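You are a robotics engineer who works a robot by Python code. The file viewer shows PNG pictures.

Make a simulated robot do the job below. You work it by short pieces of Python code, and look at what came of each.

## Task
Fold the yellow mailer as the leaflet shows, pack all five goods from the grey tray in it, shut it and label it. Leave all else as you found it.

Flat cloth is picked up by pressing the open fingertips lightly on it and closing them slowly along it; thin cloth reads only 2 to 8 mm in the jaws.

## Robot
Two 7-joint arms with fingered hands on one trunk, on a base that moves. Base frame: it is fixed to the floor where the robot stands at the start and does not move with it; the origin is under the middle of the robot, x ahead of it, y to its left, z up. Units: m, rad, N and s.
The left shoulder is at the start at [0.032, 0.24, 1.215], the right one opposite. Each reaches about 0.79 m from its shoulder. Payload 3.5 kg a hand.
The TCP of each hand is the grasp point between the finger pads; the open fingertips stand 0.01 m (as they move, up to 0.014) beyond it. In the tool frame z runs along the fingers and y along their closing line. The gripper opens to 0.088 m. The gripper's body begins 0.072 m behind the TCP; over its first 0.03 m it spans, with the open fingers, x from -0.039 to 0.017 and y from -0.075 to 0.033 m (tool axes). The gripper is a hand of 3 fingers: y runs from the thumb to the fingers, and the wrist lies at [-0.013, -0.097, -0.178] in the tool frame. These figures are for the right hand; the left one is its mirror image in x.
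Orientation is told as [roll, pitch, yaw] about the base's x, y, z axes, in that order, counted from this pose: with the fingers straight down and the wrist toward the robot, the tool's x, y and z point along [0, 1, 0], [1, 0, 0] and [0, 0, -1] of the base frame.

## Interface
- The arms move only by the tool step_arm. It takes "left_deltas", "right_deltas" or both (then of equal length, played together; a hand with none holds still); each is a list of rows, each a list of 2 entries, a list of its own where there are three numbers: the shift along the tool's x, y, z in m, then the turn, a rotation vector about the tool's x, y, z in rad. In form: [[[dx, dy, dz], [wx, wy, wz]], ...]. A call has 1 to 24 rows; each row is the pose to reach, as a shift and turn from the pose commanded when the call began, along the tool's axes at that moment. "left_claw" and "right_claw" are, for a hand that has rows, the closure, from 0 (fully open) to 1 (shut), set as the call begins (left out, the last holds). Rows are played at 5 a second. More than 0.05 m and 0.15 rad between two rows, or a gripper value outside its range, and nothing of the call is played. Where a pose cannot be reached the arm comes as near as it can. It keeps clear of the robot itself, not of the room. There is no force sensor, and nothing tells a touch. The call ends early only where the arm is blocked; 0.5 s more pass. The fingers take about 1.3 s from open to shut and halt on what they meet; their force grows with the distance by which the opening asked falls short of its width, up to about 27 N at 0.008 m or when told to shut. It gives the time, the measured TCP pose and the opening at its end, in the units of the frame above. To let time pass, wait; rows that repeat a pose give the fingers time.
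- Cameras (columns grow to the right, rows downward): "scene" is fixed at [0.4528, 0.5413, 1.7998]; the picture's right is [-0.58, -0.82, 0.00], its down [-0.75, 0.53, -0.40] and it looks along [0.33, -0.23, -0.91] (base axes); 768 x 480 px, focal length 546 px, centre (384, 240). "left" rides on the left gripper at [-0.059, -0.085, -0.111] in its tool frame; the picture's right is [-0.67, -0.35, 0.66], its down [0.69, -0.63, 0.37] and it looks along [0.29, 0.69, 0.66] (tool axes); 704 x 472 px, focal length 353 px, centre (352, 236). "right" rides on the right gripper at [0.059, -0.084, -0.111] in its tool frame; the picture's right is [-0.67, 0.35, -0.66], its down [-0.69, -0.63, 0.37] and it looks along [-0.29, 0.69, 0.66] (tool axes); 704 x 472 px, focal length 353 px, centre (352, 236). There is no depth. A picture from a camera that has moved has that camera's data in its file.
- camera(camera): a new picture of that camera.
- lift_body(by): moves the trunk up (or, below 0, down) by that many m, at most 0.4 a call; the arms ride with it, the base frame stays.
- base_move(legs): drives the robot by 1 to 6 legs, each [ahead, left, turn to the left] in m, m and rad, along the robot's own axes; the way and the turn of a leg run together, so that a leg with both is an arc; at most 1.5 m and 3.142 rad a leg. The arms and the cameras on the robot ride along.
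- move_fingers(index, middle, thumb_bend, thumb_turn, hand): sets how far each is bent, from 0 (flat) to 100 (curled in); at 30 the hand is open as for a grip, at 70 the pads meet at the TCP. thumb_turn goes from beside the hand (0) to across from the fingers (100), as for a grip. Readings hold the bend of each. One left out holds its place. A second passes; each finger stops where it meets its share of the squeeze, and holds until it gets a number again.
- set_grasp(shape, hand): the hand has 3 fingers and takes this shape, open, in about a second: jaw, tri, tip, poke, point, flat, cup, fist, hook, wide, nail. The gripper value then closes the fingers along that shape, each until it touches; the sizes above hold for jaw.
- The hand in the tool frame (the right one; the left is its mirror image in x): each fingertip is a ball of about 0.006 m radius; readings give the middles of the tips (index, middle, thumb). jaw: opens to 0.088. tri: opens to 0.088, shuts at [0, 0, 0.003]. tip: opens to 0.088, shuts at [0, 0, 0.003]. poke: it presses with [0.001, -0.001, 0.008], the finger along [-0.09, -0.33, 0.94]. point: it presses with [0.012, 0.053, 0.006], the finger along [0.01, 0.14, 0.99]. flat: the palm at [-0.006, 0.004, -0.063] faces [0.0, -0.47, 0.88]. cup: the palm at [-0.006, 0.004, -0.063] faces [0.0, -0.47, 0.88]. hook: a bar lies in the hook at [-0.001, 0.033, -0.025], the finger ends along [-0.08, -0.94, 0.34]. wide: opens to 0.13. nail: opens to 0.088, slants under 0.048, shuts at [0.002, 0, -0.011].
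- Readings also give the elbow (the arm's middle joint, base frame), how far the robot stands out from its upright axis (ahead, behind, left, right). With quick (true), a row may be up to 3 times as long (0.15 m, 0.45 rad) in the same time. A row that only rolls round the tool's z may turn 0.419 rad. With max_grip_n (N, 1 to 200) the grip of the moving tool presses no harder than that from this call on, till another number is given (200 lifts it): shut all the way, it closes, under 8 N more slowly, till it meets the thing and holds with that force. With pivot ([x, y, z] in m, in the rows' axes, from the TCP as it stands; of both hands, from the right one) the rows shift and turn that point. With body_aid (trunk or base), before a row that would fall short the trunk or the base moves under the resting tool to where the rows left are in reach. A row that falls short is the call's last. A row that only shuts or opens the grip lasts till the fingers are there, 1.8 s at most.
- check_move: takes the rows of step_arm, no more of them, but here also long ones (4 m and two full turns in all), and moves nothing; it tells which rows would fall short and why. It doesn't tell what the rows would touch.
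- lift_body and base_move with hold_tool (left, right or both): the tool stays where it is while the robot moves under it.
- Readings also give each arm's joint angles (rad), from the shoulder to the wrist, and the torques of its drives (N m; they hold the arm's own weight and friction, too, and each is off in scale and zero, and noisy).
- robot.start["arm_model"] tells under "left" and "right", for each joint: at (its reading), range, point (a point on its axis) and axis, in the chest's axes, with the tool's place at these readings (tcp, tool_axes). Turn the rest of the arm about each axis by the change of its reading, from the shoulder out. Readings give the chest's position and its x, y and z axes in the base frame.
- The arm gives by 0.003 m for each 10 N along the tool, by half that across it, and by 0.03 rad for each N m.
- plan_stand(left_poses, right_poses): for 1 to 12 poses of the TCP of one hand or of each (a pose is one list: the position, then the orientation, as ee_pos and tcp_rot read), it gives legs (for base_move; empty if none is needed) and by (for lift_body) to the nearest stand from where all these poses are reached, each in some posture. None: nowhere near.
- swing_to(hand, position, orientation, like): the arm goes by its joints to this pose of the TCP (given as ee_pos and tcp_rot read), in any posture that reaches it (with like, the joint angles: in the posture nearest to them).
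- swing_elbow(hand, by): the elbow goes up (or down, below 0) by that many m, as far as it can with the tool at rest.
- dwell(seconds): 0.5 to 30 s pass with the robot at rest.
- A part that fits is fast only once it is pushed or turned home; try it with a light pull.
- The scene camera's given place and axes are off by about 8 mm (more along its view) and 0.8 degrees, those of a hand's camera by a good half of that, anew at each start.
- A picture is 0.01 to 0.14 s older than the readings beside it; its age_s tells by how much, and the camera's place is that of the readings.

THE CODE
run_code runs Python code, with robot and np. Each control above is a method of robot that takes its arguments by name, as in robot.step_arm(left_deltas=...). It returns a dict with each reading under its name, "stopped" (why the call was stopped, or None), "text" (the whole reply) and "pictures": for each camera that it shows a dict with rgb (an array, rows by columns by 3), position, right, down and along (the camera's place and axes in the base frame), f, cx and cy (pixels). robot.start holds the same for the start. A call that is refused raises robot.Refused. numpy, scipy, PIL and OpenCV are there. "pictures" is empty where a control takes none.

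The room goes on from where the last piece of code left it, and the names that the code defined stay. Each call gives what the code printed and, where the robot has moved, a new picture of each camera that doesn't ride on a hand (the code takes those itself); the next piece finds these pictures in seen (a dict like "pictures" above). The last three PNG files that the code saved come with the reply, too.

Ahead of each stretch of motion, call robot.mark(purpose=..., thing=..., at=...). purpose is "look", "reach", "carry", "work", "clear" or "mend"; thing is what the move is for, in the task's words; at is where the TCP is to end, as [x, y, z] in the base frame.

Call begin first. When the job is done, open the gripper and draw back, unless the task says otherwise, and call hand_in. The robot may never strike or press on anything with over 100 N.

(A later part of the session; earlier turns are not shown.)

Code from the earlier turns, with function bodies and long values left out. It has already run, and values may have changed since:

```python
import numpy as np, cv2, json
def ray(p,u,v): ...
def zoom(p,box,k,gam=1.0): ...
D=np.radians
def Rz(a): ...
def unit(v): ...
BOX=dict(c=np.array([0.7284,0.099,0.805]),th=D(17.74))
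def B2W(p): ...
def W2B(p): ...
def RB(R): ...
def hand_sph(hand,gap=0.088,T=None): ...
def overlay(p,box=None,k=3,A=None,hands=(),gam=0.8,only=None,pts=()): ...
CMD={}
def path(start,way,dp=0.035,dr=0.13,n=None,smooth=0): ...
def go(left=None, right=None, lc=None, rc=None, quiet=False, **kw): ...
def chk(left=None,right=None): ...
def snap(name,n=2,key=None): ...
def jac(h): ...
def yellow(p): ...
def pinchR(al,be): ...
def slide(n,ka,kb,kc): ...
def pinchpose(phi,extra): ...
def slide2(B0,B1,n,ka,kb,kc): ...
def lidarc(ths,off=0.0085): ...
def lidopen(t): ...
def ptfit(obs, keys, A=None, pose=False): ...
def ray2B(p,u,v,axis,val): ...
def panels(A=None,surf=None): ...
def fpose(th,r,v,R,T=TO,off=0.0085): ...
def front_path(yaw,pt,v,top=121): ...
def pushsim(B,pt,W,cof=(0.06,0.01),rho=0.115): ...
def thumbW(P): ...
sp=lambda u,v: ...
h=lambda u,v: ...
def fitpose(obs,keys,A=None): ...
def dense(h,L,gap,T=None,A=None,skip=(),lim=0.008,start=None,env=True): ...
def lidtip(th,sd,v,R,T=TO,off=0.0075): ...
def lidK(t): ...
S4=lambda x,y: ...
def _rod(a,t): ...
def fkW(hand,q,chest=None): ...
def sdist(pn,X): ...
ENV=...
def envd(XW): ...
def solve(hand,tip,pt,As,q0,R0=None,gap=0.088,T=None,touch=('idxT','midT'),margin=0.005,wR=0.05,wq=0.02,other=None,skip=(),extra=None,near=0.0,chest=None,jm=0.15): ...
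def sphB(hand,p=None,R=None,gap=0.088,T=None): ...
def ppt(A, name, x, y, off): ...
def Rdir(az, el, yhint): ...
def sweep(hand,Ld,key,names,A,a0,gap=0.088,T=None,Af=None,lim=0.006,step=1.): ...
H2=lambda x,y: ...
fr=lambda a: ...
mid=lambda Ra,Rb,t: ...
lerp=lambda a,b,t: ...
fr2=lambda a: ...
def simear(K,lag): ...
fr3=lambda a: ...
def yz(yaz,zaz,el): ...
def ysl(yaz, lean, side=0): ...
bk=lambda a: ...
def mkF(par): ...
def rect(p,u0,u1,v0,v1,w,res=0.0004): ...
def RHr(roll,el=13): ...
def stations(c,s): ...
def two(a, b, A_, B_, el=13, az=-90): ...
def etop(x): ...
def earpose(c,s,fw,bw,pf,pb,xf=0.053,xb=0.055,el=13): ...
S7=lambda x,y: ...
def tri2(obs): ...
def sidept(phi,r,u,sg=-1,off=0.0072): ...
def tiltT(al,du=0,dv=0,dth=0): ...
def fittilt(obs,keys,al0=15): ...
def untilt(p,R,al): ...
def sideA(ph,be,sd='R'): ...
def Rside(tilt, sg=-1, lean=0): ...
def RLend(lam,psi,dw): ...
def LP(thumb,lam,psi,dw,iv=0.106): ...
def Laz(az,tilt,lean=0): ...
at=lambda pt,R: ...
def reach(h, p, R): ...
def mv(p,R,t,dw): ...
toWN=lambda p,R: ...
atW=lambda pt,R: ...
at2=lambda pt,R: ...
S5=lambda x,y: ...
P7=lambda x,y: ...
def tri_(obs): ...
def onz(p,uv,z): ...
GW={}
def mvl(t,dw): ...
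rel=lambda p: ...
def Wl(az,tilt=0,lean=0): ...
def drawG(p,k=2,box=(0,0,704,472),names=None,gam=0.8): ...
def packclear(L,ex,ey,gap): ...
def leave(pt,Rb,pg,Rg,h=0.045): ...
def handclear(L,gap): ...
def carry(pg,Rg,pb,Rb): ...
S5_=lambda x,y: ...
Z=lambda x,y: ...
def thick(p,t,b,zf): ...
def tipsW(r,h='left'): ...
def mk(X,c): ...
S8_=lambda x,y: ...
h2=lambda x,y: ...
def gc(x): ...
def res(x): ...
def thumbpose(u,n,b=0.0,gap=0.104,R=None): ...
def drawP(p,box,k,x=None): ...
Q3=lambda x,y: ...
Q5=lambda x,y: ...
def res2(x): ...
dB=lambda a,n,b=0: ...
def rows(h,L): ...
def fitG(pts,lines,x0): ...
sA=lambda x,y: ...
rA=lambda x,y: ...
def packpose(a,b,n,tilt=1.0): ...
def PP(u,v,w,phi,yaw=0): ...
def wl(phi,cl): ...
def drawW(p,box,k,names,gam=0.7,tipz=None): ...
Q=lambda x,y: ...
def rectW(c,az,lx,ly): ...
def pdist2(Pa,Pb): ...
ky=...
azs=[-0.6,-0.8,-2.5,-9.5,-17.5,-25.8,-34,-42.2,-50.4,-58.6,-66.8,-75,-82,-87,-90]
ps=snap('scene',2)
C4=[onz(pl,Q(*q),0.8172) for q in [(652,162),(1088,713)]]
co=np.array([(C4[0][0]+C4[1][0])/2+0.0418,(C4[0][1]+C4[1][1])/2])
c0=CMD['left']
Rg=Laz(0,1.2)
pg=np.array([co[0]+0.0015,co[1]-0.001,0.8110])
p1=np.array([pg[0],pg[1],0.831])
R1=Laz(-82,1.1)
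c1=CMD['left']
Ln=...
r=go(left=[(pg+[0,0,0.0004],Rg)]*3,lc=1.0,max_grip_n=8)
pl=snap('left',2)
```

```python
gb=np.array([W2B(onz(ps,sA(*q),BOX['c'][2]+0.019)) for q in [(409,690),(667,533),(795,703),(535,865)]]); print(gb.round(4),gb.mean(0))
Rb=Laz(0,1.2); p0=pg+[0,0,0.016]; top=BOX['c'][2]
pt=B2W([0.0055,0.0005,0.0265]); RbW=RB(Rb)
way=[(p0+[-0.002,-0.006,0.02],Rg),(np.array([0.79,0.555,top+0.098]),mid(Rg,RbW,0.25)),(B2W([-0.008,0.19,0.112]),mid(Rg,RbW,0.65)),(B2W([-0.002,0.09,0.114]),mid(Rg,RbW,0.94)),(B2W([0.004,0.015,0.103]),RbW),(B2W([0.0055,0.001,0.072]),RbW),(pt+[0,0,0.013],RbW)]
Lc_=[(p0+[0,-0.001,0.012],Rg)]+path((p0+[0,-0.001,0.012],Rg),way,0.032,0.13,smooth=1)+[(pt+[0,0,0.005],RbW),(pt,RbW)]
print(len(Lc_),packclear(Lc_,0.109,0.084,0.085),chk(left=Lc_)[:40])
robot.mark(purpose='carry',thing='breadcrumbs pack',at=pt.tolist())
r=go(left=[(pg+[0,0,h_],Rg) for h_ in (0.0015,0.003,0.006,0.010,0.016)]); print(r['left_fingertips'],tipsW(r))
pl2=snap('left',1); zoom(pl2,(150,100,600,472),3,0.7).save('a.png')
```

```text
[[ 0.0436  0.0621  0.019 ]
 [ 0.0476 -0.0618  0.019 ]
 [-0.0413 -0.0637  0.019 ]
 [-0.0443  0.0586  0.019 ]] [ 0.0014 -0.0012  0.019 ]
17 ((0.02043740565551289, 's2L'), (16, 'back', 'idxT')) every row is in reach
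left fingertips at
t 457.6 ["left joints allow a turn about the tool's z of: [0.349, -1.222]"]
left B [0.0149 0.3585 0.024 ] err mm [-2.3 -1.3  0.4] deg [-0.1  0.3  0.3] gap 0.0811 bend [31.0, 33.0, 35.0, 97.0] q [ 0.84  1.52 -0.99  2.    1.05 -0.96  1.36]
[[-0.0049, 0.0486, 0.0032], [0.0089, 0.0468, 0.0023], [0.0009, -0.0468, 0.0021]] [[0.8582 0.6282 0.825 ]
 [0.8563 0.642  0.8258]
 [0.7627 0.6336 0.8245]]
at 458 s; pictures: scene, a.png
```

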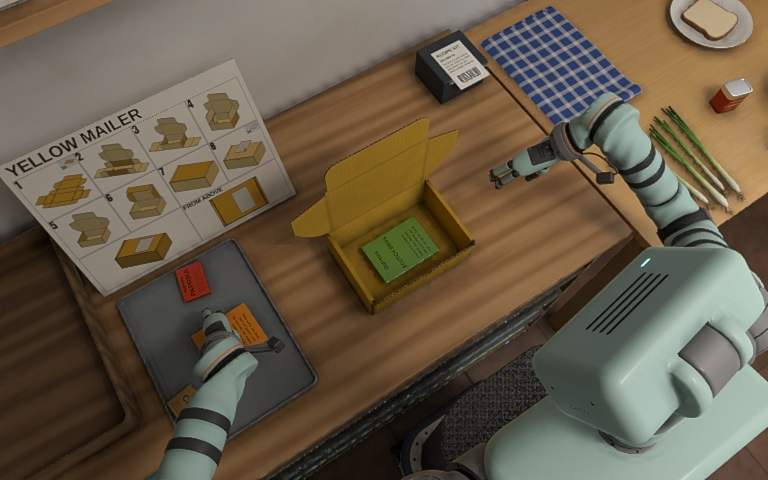

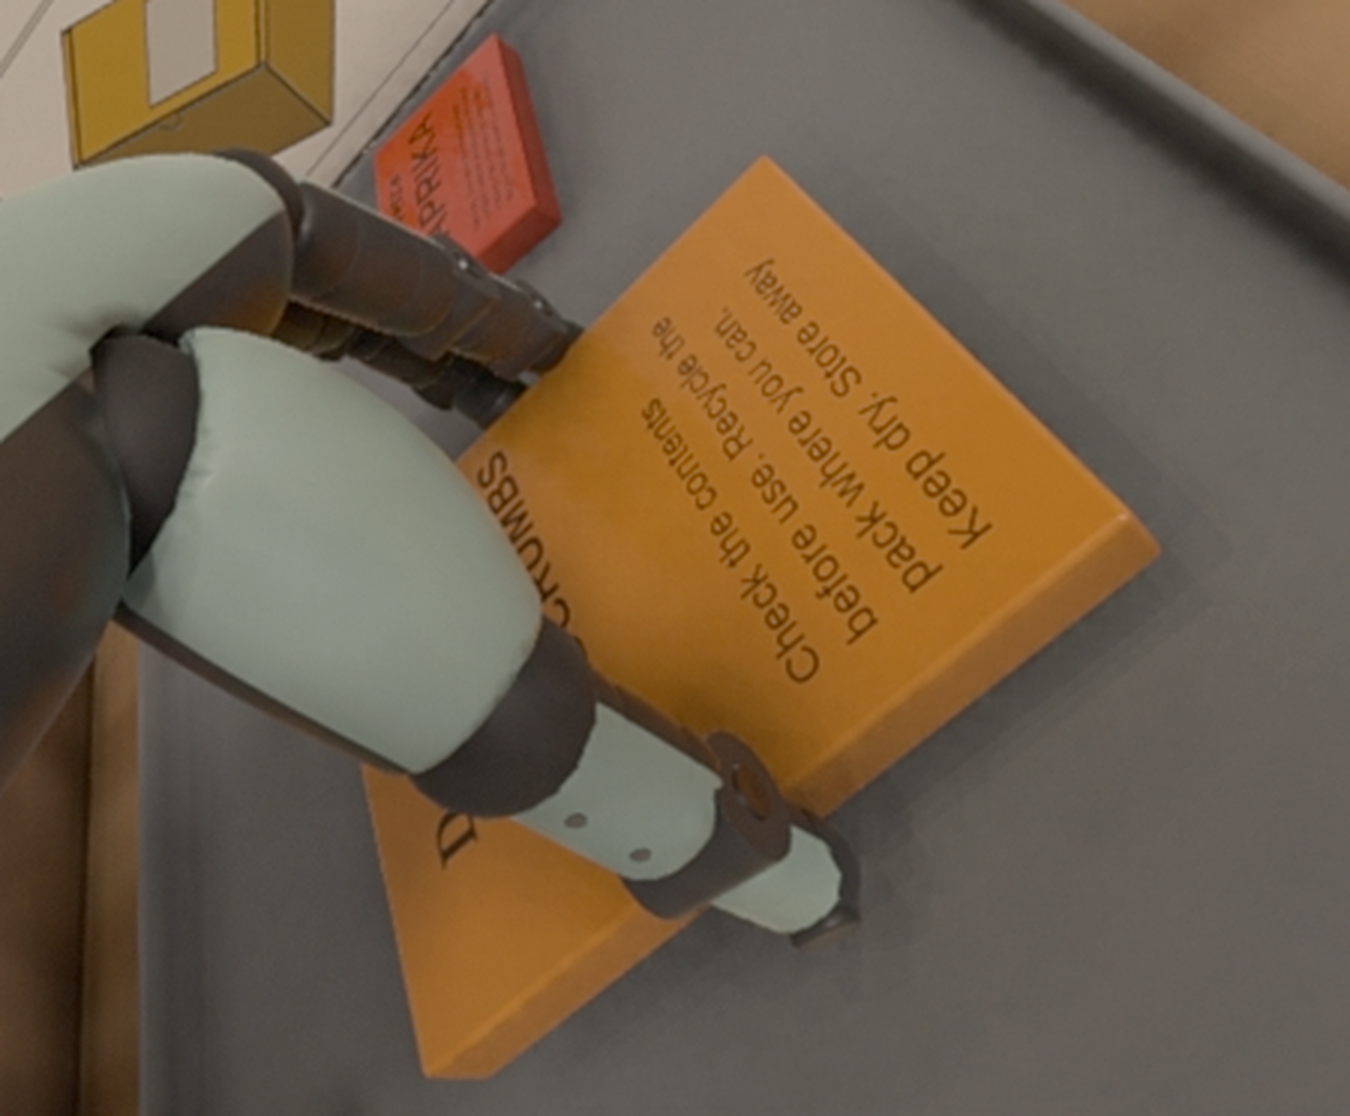

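```python
Lc_=[(p+RB(np.eye(3))@np.array([-0.002,0,0.001])*min(1,i/8),R) for i,(p,R) in enumerate(Lc_)]
r=go(left=Lc_); print(r['left_fingertips'],np.array([W2B(x) for x in tipsW(r)]).round(4))
pl=snap('left',1); zoom(pl,(0,0,704,472),2,0.7).save('a.png')
```

```text
t 462.0 ["left joints allow a turn about the tool's z of: [5.585, -0.524]"]
left B [ 0.0022 -0.0004  0.0307] err mm [-1.4 -0.8  3.2] deg [0.  0.2 0.1] gap 0.0802 bend [31.0, 33.0, 35.0, 97.0] q [ 1.36  0.57 -1.3   1.91  1.19 -1.89  2.21]
[[-0.0044, 0.0481, 0.0025], [0.0085, 0.0458, 0.003], [0.0009, -0.0468, 0.0021]] [[ 0.0504 -0.0047  0.0291]
 [ 0.048   0.0082  0.0285]
 [-0.0446  0.0003  0.0278]]
at 462 s; pictures: scene, a.png
```

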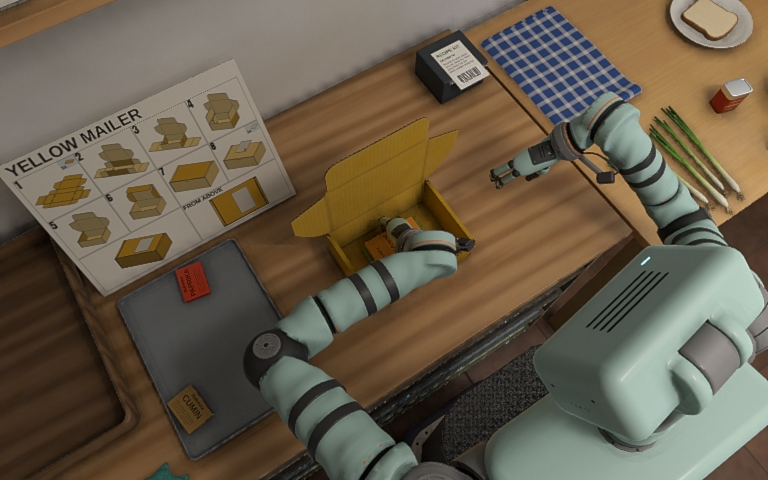

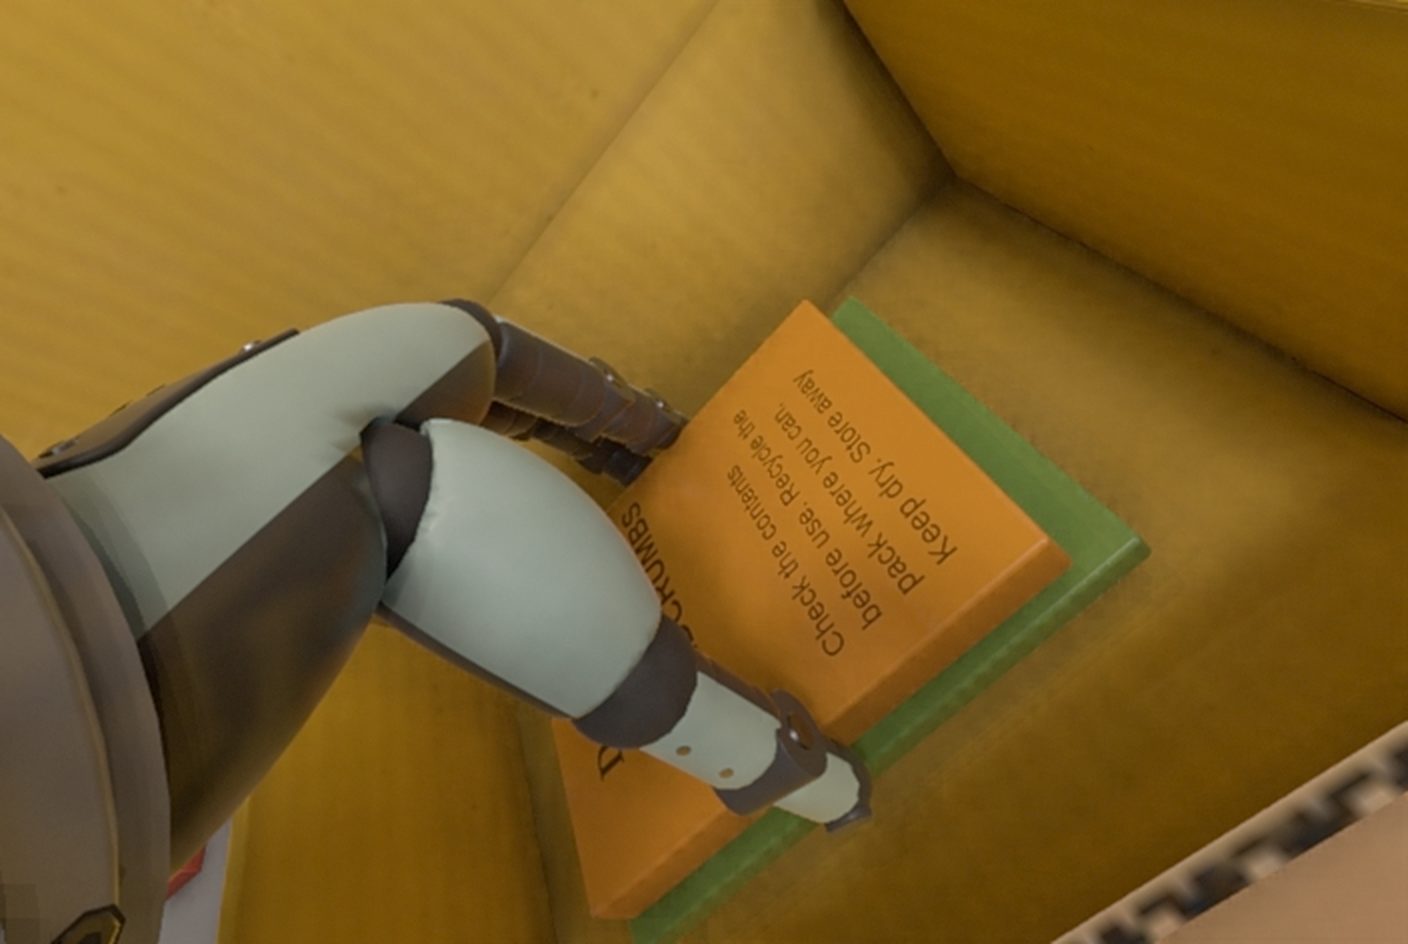

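```python
print(thick(pl2,Q(527,214),Q(561,217),0.8037),thick(pl2,Q(497,35),Q(519,55),0.8037))
print(ENV)
cr=GW['red'].mean(0); print(cr)
for az in (78,):
  for lean in (0,-5,-10,5,10):
    for off in (0,0.008):
        R=Laz(az,0,lean); p=np.array([cr[0]-off*0.98,cr[1]+off*0.2,0.812])
        print(az,lean,off,R[:,2].round(2),np.round(reach('left',p,R),3),(p+R@np.array([-0.059,-0.085,-0.111])).round(3))
```

```text
(array([0.9207, 0.6214, 0.8037]), np.float64(0.007699999999999999), np.float64(5.849089499788126)) (array([0.9868, 0.6074, 0.8037]), np.float64(0.0084), np.float64(0.3872258292591282))
[([0, 0, -0.035], [0.65, 1.5, 0]), ([-0.09, -1, -0.06], [0.62, -0.024, -0.0215]), ([0.245, -0.28, -0.03], [0.58, -0.052, -0.01]), ([0.47, 0.025, 0], [0.6, 0.146, 0.07]), ([-0.05, -0.35, -0.03], [0.175, -0.075, -0.006])]
[0.9551 0.6401 0.814 ]
78 0 0 [ 0.  0. -1.] 1.521 [0.995 0.545 0.923]
78 0 0.008 [ 0.  0. -1.] 1.514 [0.987 0.546 0.923]
78 -5 0 [ 0.09 -0.02 -1.  ] 1.507 [0.985 0.547 0.928]
78 -5 0.008 [ 0.09 -0.02 -1.  ] 1.501 [0.978 0.548 0.928]
78 -10 0 [ 0.17 -0.04 -0.98] 1.494 [0.975 0.549 0.932]
78 -10 0.008 [ 0.17 -0.04 -0.98] 1.487 [0.968 0.551 0.932]
78 5 0 [-0.09  0.02 -1.  ] 1.533 [1.004 0.543 0.917]
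78 5 0.008 [-0.09  0.02 -1.  ] 1.527 [0.996 0.544 0.917]
78 10 0 [-0.17  0.04 -0.98] 1.546 [1.013 0.541 0.911]
78 10 0.008 [-0.17  0.04 -0.98] 1.539 [1.005 0.543 0.911]
at 462 s; pictures: none, as the robot has not moved
```

```python
Bm=[onz(ps,h2(*q),0.8016) for q in [(593,387),(213,592)]]; print(Bm)
e_=unit(Bm[1]-Bm[0]); o_,d_=ray(ps,*h2(468,117)); t_=((Bm[0]-o_)@e_)/(d_@e_); Tp=o_+d_*t_; print(Tp,np.degrees(np.arctan2(np.linalg.norm((Tp-Bm[0])[:2]),Tp[2]-Bm[0][2])))
nl=unit(np.cross(e_,Tp-Bm[0])); nl*=-np.sign(nl[0])
for lean,off in ((0,0),(0,0.007),(-4,0.004),(-8,0.004)):
    R=Laz(78.5,0,lean); p=np.array([cr[0]-off*0.98,cr[1]+off*0.2,0.812])
    n_,P_,r_=hand_sph('left',0.06); X=p+P_@R.T; dd_=(X-Bm[0])@nl-r_
    t=chk(left=[(B2W([0,0,0.11]),CMD['left'][1]),(np.array([0.85,0.55,0.91]),Laz(40,0,0)),(p+[0,0,0.03],R),(p,R)])
    print(lean,off,n_[dd_.argmin()],dd_.min().round(3),t[:330])
```

```text
[array([1.0089, 0.3715, 0.8016]), array([1.031 , 0.7892, 0.8016])]
[1.1544 0.3638 1.0661] 28.850956638851372
0 0 idxT 0.048 every row is in reach
left fingertips at the last pose, as now bent (base frame): [[0.968, 0.686, 0.809], [0.954, 0.687, 0.809], [0.944, 0.594, 0.81]]
0 0.007 idxT 0.054 every row is in reach
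left fingertips at the last pose, as now bent (base frame): [[0.961, 0.687, 0.809], [0.947, 0.688, 0.809], [0.938, 0.595, 0.811]]
-4 0.004 idxT 0.052 every row is in reach
left fingertips at the last pose, as now bent (base frame): [[0.964, 0.687, 0.81], [0.95, 0.687, 0.809], [0.941, 0.594, 0.81]]
-8 0.004 idxT 0.052 every row is in reach
left fingertips at the last pose, as now bent (base frame): [[0.965, 0.686, 0.81], [0.951, 0.687, 0.808], [0.941, 0.594, 0.81]]
at 462 s; pictures: scene
```

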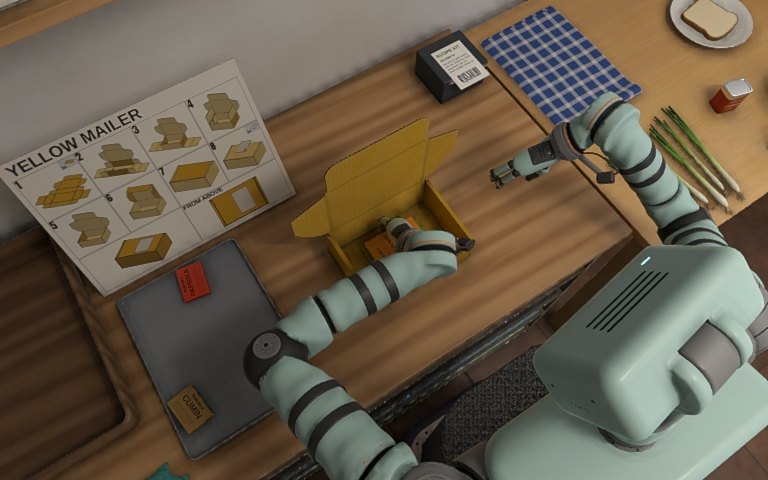

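```python
c0=CMD['left']
Rg=Laz(78.5,0.5,0); pg=np.array([cr[0]-0.002,cr[1]+0.0004,0.8115])
p_=c0[0]-[0,0,0.0015]
way=[(B2W([0.002,0.002,0.075]),c0[1]),(B2W([-0.006,0.03,0.108]),Laz(-2,1)),(B2W([-0.016,0.19,0.112]),Laz(18,1)),(np.array([0.84,0.585,0.895]),Laz(48,1)),(np.array([0.925,0.632,0.865]),Laz(73,0.5)),(pg+[0,0,0.032],Rg)]
Ln=[(p_+[0,0,0.009],c0[1])]+path((p_+[0,0,0.009],c0[1]),way,0.042,0.135,smooth=1)
print(len(Ln),handclear(Ln,0.1)); t_=chk(left=Ln); print(t_[:100])
if t_.startswith('every row') and len(Ln)<=24:
    robot.mark(purpose='clear',thing='breadcrumbs pack',at=B2W([0.002,0.0,0.075]).tolist())
    r=go(left=[(p_,c0[1]),(p_,c0[1])],lc=1-0.100/0.13,max_grip_n=200,quiet=True); print(r['left_finger_gap'],r['left_fingertips'])
    robot.mark(purpose='reach',thing='paprika sachet',at=pg.tolist())
    r=go(left=Ln)
pl=snap('left',2); ps=snap('scene',2)
drawW(pl,(150,100,600,472),3,['red']).save('a.png'); overlay(ps,(280,110,500,330),5,only=('base','lid')).save('b.png')
```

```text
15 (12, 'back', 'idxT')
every row is in reach
left fingertips at the last pose, as now bent (base frame): [[0.966, 0.686, 0.
0.0893 [[-0.0054, 0.0497, 0.0018], [0.009, 0.0498, 0.0027], [0.0001, -0.0515, 0.0011]]
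t 467.1 ["left joints allow a turn about the tool's z of: [2.443, -0.349]"]
left B [0.1549 0.3731 0.0392] err mm [-3.  -2.1 -0.9] deg [0.2 0.2 0.1] gap 0.0982 bend [26.0, 26.0, 2.0, 99.0] q [ 1.4   0.84 -1.24  1.    1.53 -1.98  2.56]
at 467 s; pictures: scene, a.png, b.png
```

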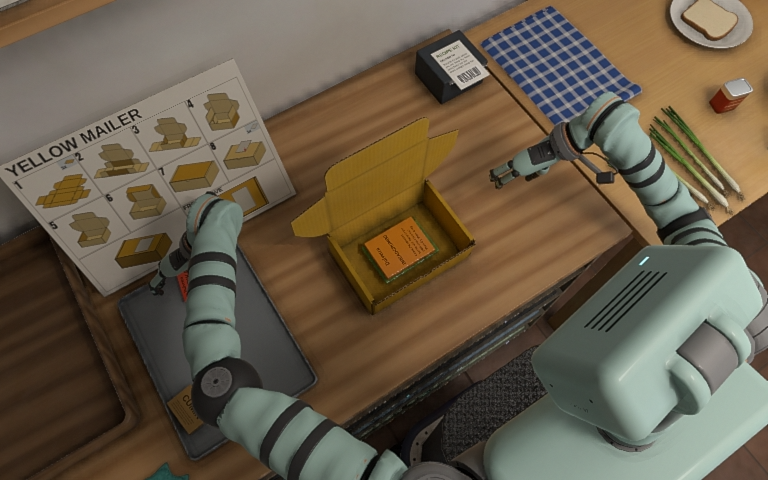

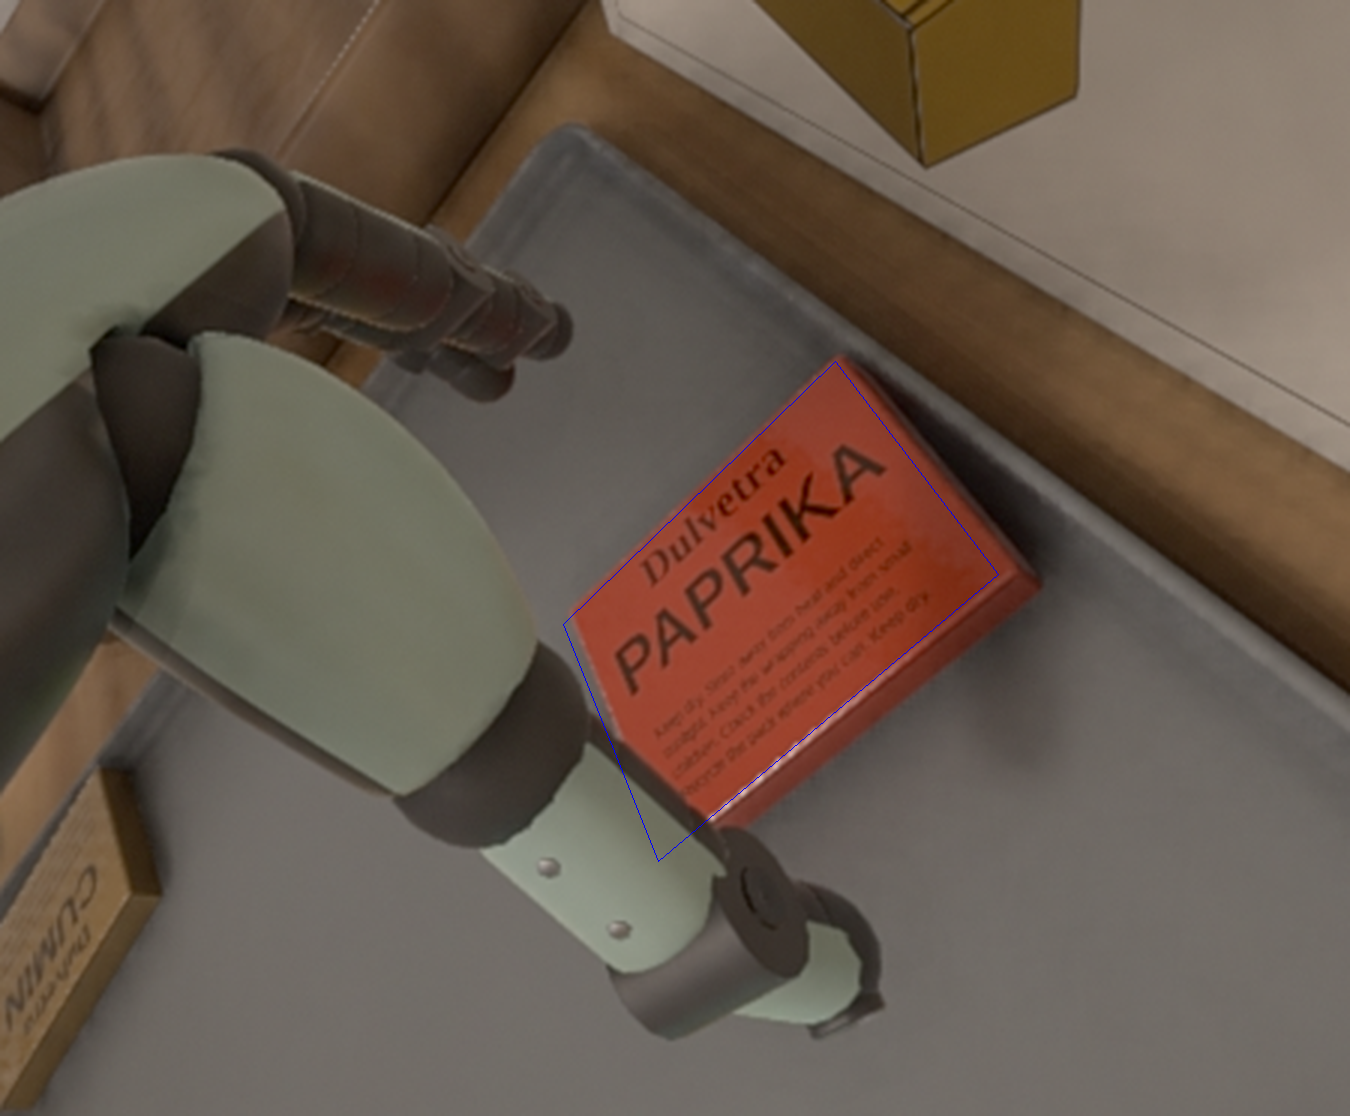

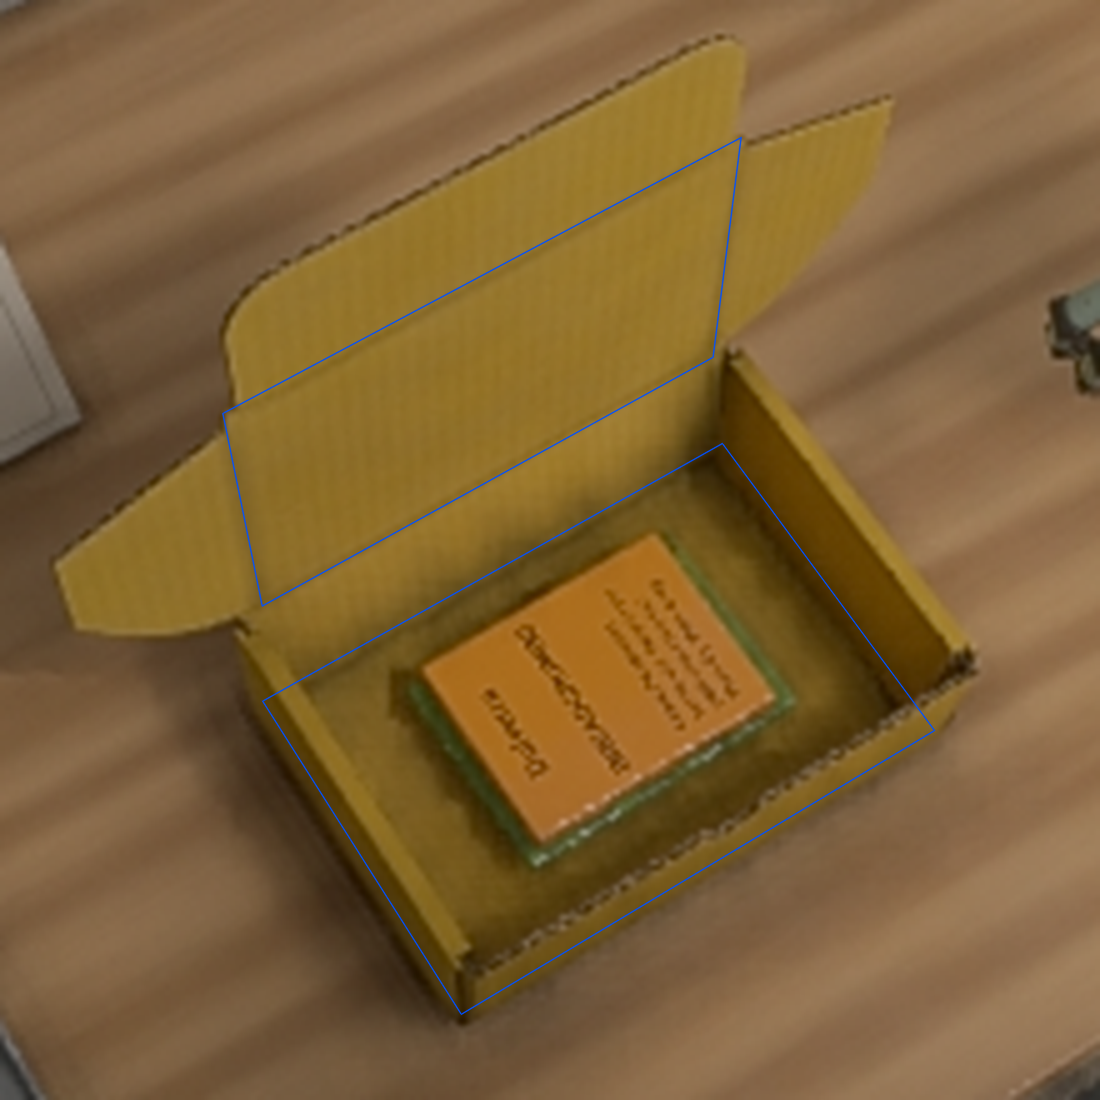

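```python
print(thick(pl,Q(1019,565),Q(1042,587),0.8037),thick(pl,Q(130,895),Q(162,895),0.8037),thick(pl,Q(102,772),Q(135,772),0.8037))
Cr=np.array([onz(pl,Q(*q),0.8122) for q in [(838,356),(570,620),(1019,565)]]); print(Cr.round(4))
cr=(Cr[1]+Cr[2])/2; azr=np.degrees(np.arctan2(*(Cr[0]-Cr[1])[[1,0]])); print(cr,azr,np.linalg.norm(Cr[0]-Cr[1]),np.linalg.norm(Cr[0]-Cr[2]))
Rg=Laz(azr+90,0.7,0); pg=np.array([cr[0]+0.002,cr[1]+0.001,0.8122])
c0=CMD['left']
r=go(left=[(pg+[0,0,h_],Rg) for h_ in (0.028,0.021,0.014,0.008,0.003,0.0)],lc=1-0.062/0.13); print(r['left_fingertips'],tipsW(r))
pl=snap('left',2)
GW['red']=np.array([Cr[0],Cr[1],Cr[1]+Cr[2]-Cr[0],Cr[2]])
drawW(pl,(250,150,550,420),4,['red']).save('a.png')
```

```text
(array([0.9855, 0.6096, 0.8037]), np.float64(0.0092), np.float64(1.8717533833668714)) (array([0.7854, 0.7353, 0.8037]), np.float64(0.0086), np.float64(0.7719323545939797)) (array([0.784 , 0.78  , 0.8037]), np.float64(0.0096), np.float64(1.6457952670579812))
[[0.9955 0.6584 0.8122]
 [0.9269 0.6711 0.8122]
 [0.9863 0.61   0.8122]]
[0.9566 0.6406 0.8122] -10.501419399300373 0.06984931940366364 0.0492363279740929
t 469.4 ["left joints allow a turn about the tool's z of: [2.443, -0.175]"]
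left B [0.1624 0.3759 0.0106] err mm [-0.8 -0.9  1.8] deg [0.  0.2 0. ] gap 0.0605 bend [42.0, 42.0, 44.0, 99.0] q [ 1.37  0.76 -1.24  0.87  1.46 -1.88  2.49]
[[-0.0041, 0.0378, 0.0045], [0.0085, 0.0372, 0.0024], [0.0, -0.0385, 0.0024]] [[0.9687 0.6772 0.8099]
 [0.9562 0.6789 0.8121]
 [0.9508 0.6029 0.8111]]
at 469 s; pictures: scene, a.png
```

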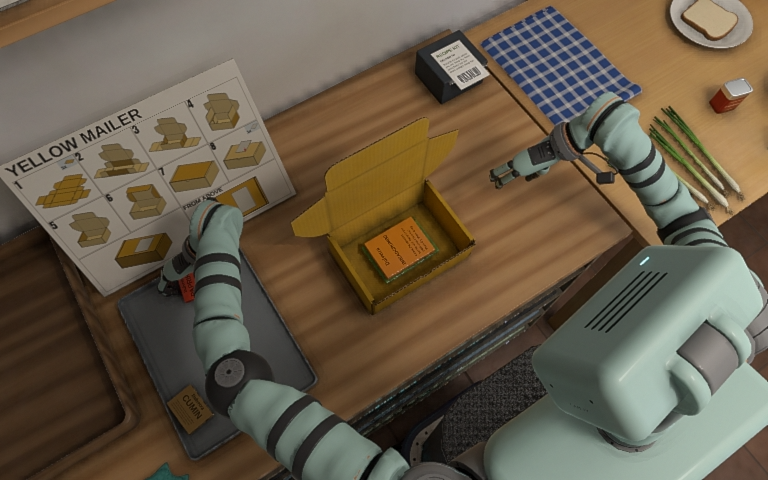

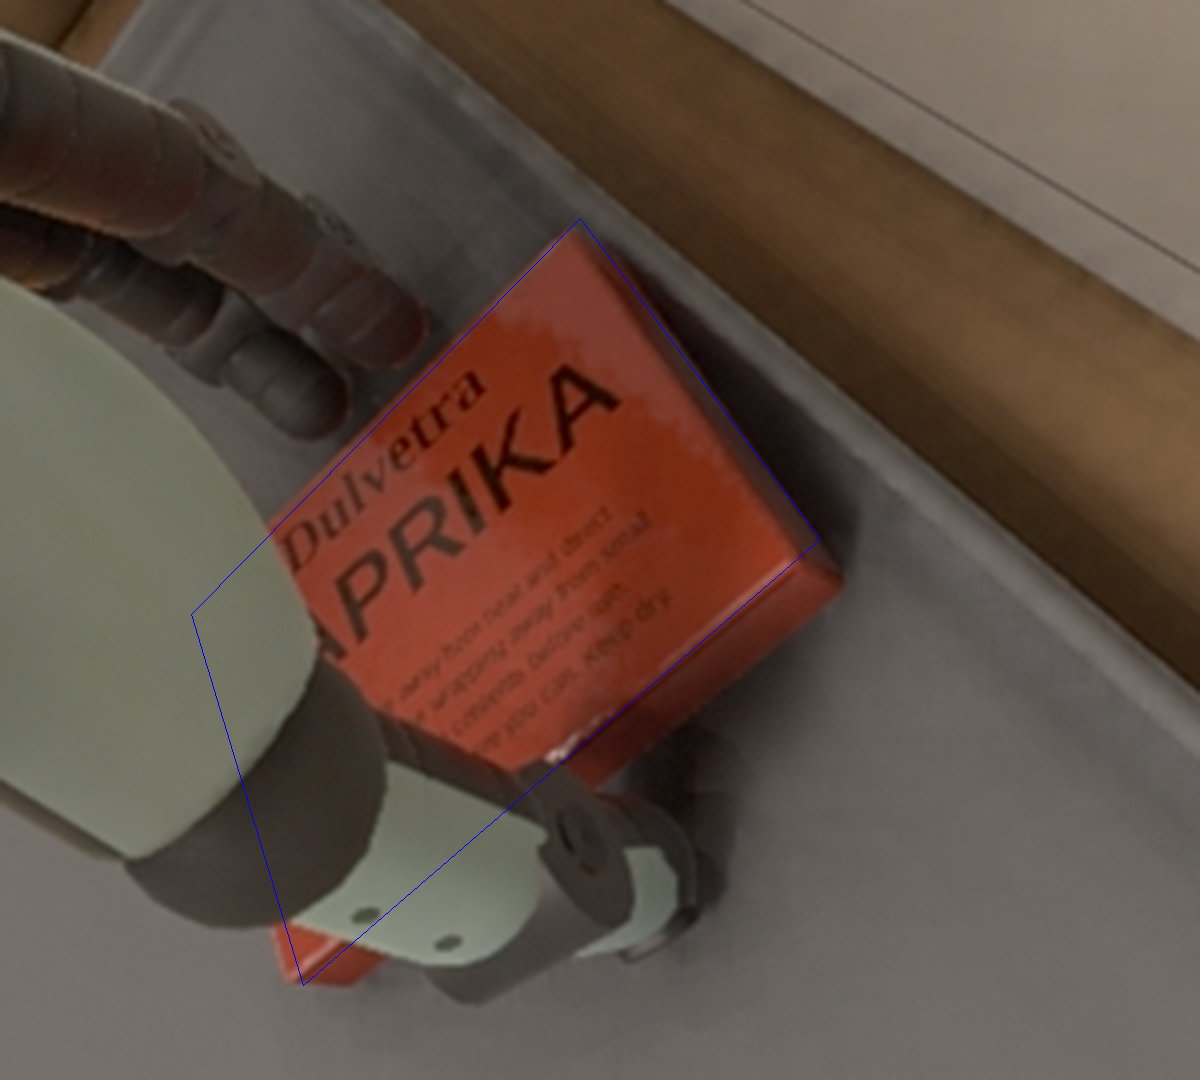

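```python
pg=pg-[0,0,0.0013]
r=go(left=[(pg,Rg)]*5,lc=1.0,max_grip_n=6); print(r['left_fingertips'],tipsW(r))
pt=B2W([0.003,-0.023,0.0365])
robot.mark(purpose='carry',thing='paprika sachet',at=pt.tolist())
if 0.04<r['left_finger_gap']<0.055:
    r=go(left=[(pg+[-0.00015*h_*1000,0,h_],Rg) for h_ in (0.0015,0.0035,0.007,0.012,0.019)]); print(r['left_fingertips'],tipsW(r))
pl=snap('left',1); drawW(pl,(250,150,550,420),4,['red']).save('a.png')
```

```text
t 470.8 ["left joints allow a turn about the tool's z of: [2.443, -0.349]"]
left B [0.1619 0.3755 0.0107] err mm [-1.3 -1.2  3.2] deg [-0.   0.2  0. ] gap 0.0456 bend [49.0, 49.0, 49.0, 100.0] q [ 1.37  0.77 -1.24  0.87  1.46 -1.88  2.49]
[[-0.005, 0.0275, 0.0041], [0.0091, 0.0288, 0.0027], [-0.0003, -0.0307, 0.0023]] [[0.9672 0.6666 0.8103]
 [0.9536 0.6704 0.8118]
 [0.952  0.6102 0.8115]]
t 472.2 ["left joints allow a turn about the tool's z of: [2.443, -0.349]"]
left B [0.1589 0.3753 0.0261] err mm [-1.4 -1.2 -0.4] deg [-0.   0.2  0. ] gap 0.0447 bend [50.0, 50.0, 50.0, 100.0] q [ 1.38  0.8  -1.23  0.94  1.5  -1.94  2.53]
[[-0.0055, 0.0281, 0.0026], [0.0089, 0.0285, 0.0035], [-0.0004, -0.0303, 0.0023]] [[0.9648 0.6671 0.8272]
 [0.9507 0.6701 0.8263]
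 [0.9492 0.6106 0.8269]]
at 472 s; pictures: scene, a.png
```

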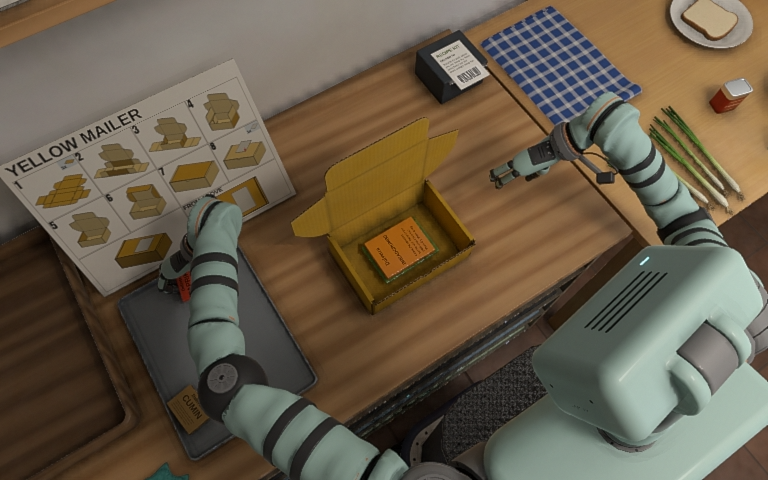

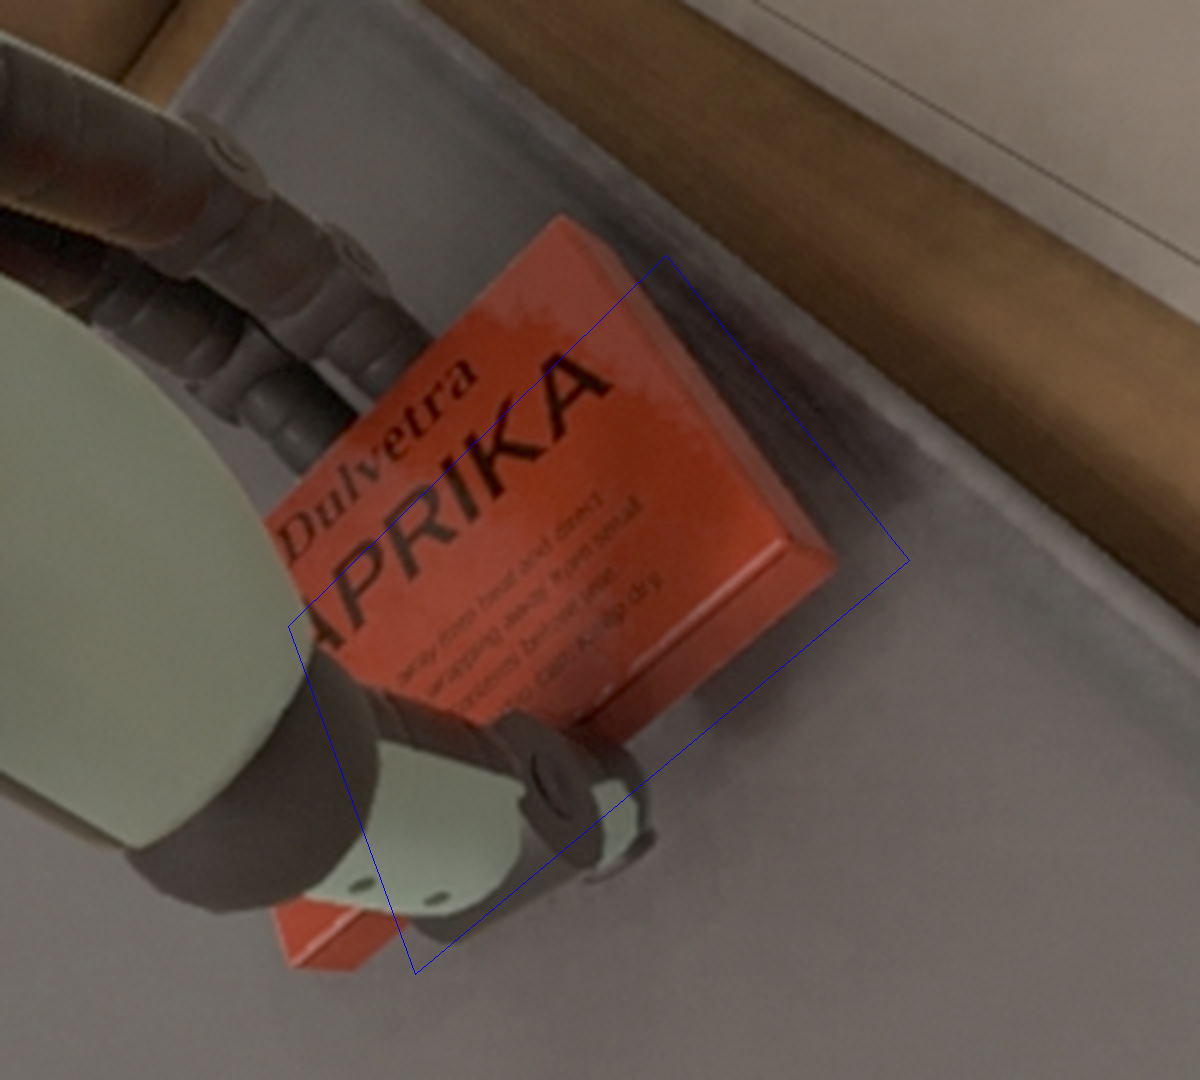

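```python
c0=CMD['left']; RbW=RB(Laz(0,0.7))
way=[(np.array([0.925,0.632,0.868]),Laz(72,0.7)),(np.array([0.84,0.58,0.90]),Laz(47,0.7)),(B2W([-0.014,0.19,0.114]),Laz(18,0.7)),(B2W([-0.004,0.04,0.114]),Laz(-1,0.7)),(B2W([0.002,-0.018,0.098]),RbW),(B2W([0.003,-0.023,0.07]),RbW),(pt+[0,0,0.013],RbW)]
Ln=[(c0[0]+[-0.004,-0.001,0.012],c0[1])]+path((c0[0]+[-0.004,-0.001,0.012],c0[1]),way,0.036,0.125,smooth=1)+[(pt+[0,0,0.005],RbW),(pt,RbW)]
print(len(Ln),packclear(Ln,0.07,0.049,0.049)); t_=chk(left=Ln); print(t_[:60])
if t_.startswith('every row') and len(Ln)<=24:
    r=go(left=Ln); print(r['left_fingertips'],np.array([W2B(x) for x in tipsW(r)]).round(4))
pl=snap('left',1); zoom(pl,(150,100,650,472),2.7,0.7).save('a.png')
```

```text
19 ((0.027493921214377475, 's2L'), (15, 'dL', 'cam'))
every row is in reach
left fingertips at the last pose, as n
t 476.5 ["left joints allow a turn about the tool's z of: [5.585, -0.524]"]
left B [ 0.0016 -0.0266  0.0416] err mm [-1.7 -3.5  5.1] deg [ 0.   0.5 -0.4] gap 0.0454 bend [50.0, 50.0, 49.0, 100.0] q [ 1.41  0.5  -1.3   1.84  1.25 -1.92  2.22]
[[-0.0055, 0.0281, 0.0026], [0.0089, 0.0285, 0.0035], [0.0001, -0.0299, 0.003]] [[ 0.0296 -0.0323  0.0391]
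 [ 0.0302 -0.0179  0.0382]
 [-0.0283 -0.0264  0.0385]]
at 476 s; pictures: scene, a.png
```

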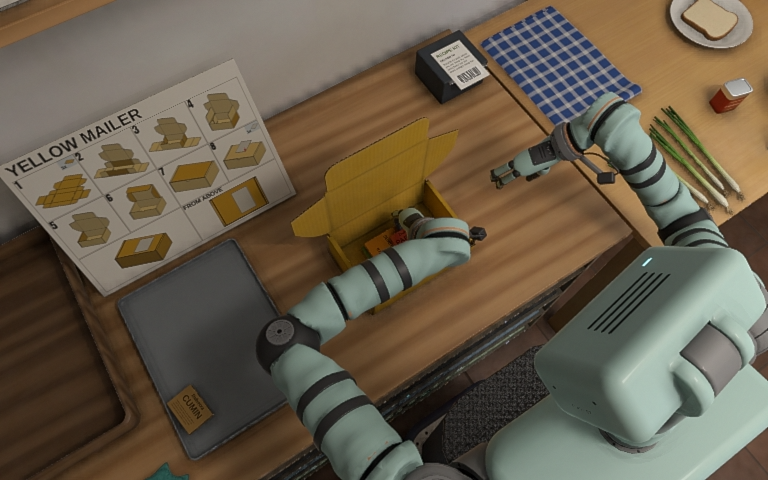

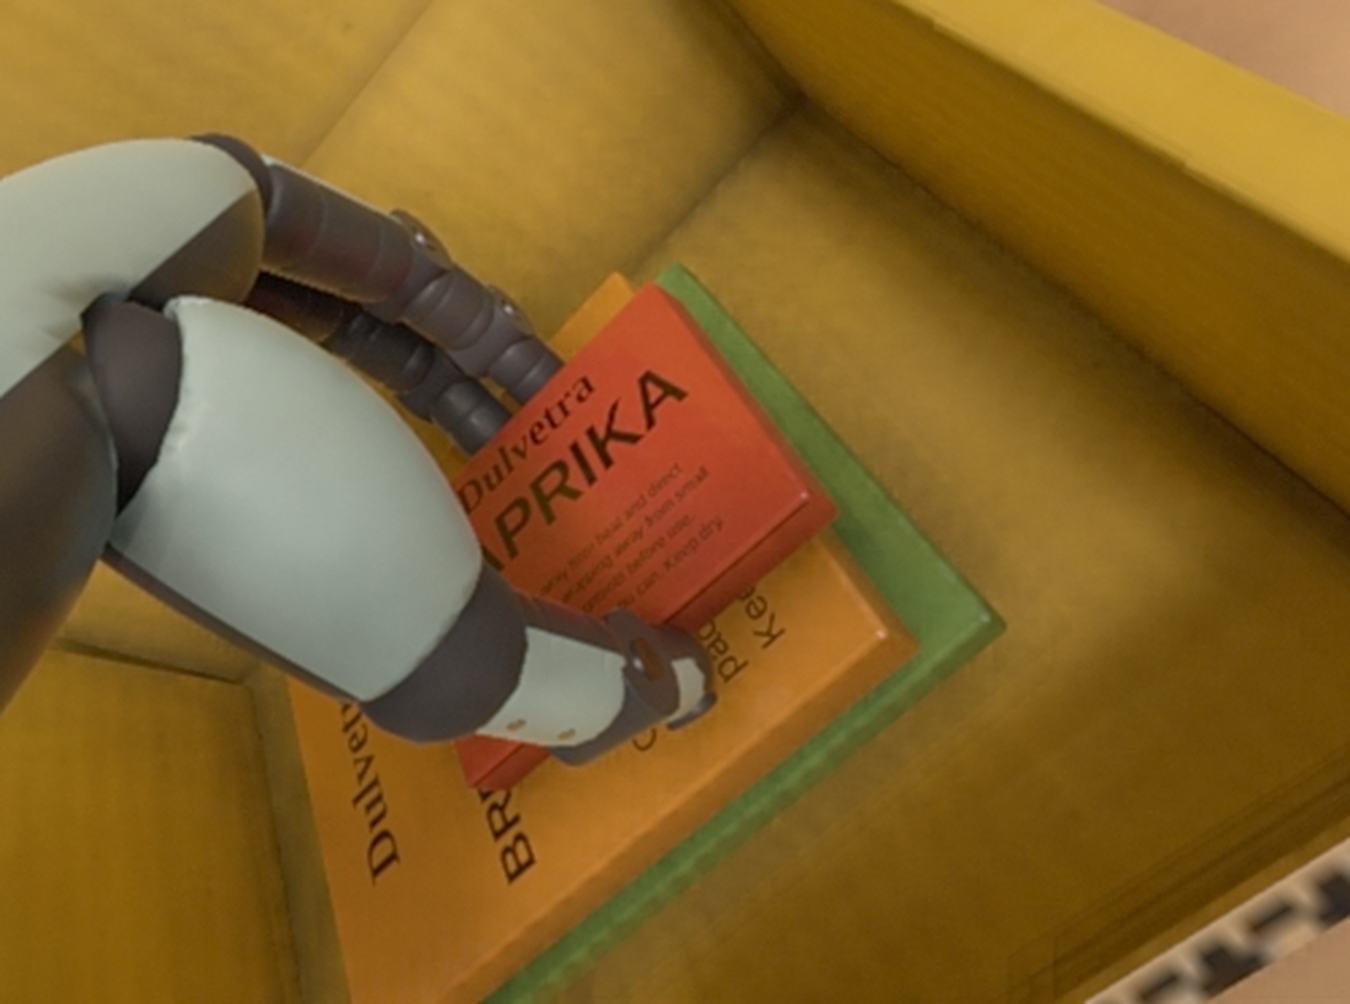

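```python
c0=CMD['left']; cc=GW['cumin'].mean(0)+[0.003,0.001,0]
Rg=Laz(6,0.8); pg=np.array([cc[0],cc[1],0.8115])
p_=c0[0]+[0,0,0.003]
way=[(B2W([0.001,-0.018,0.08]),c0[1]),(B2W([-0.008,0.03,0.108]),Laz(-3,0.7)),(B2W([-0.025,0.19,0.11]),Laz(0,0.7)),(np.array([0.75,0.68,0.885]),Laz(5,0.8)),(pg+[0,0,0.032],Rg)]
Ln=[(p_+[0,0,0.012],c0[1])]+path((p_+[0,0,0.012],c0[1]),way,0.044,0.135,smooth=1)
print(len(Ln),handclear(Ln,0.085)); t_=chk(left=Ln); print(t_[:100])
if t_.startswith('every row') and len(Ln)<=24:
    robot.mark(purpose='clear',thing='paprika sachet',at=B2W([0.001,-0.018,0.08]).tolist())
    r=go(left=[(p_,c0[1]),(p_,c0[1])],lc=1-0.086/0.13,max_grip_n=200,quiet=True); print(r['left_finger_gap'],r['left_fingertips'])
    robot.mark(purpose='reach',thing='cumin sachet',at=pg.tolist())
    r=go(left=Ln)
pl=snap('left',2); ps=snap('scene',2)
drawW(pl,(150,100,600,472),3,['cumin']).save('a.png'); overlay(ps,(280,110,500,330),5,only=('base','lid')).save('b.png')
```

```text
14 (21, 'back', 'idxT')
every row is in reach
left fingertips at the last pose, as now bent (base frame): [[0.774, 0.751, 0.
0.0571 [[-0.0048, 0.0339, 0.0033], [0.0087, 0.0336, 0.0028], [-0.0006, -0.035, 0.0037]]
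t 481.5 ["left joints allow a turn about the tool's z of: [0.0, -1.396]"]
left B [-0.0556  0.4754  0.0388] err mm [-0.1  0.9 -1.3] deg [ 0. -0.  0.] gap 0.0819 bend [31.0, 30.0, 35.0, 97.0] q [ 0.68  1.92 -1.07  2.03  1.   -0.52  1.29]
at 482 s; pictures: scene, a.png, b.png
```

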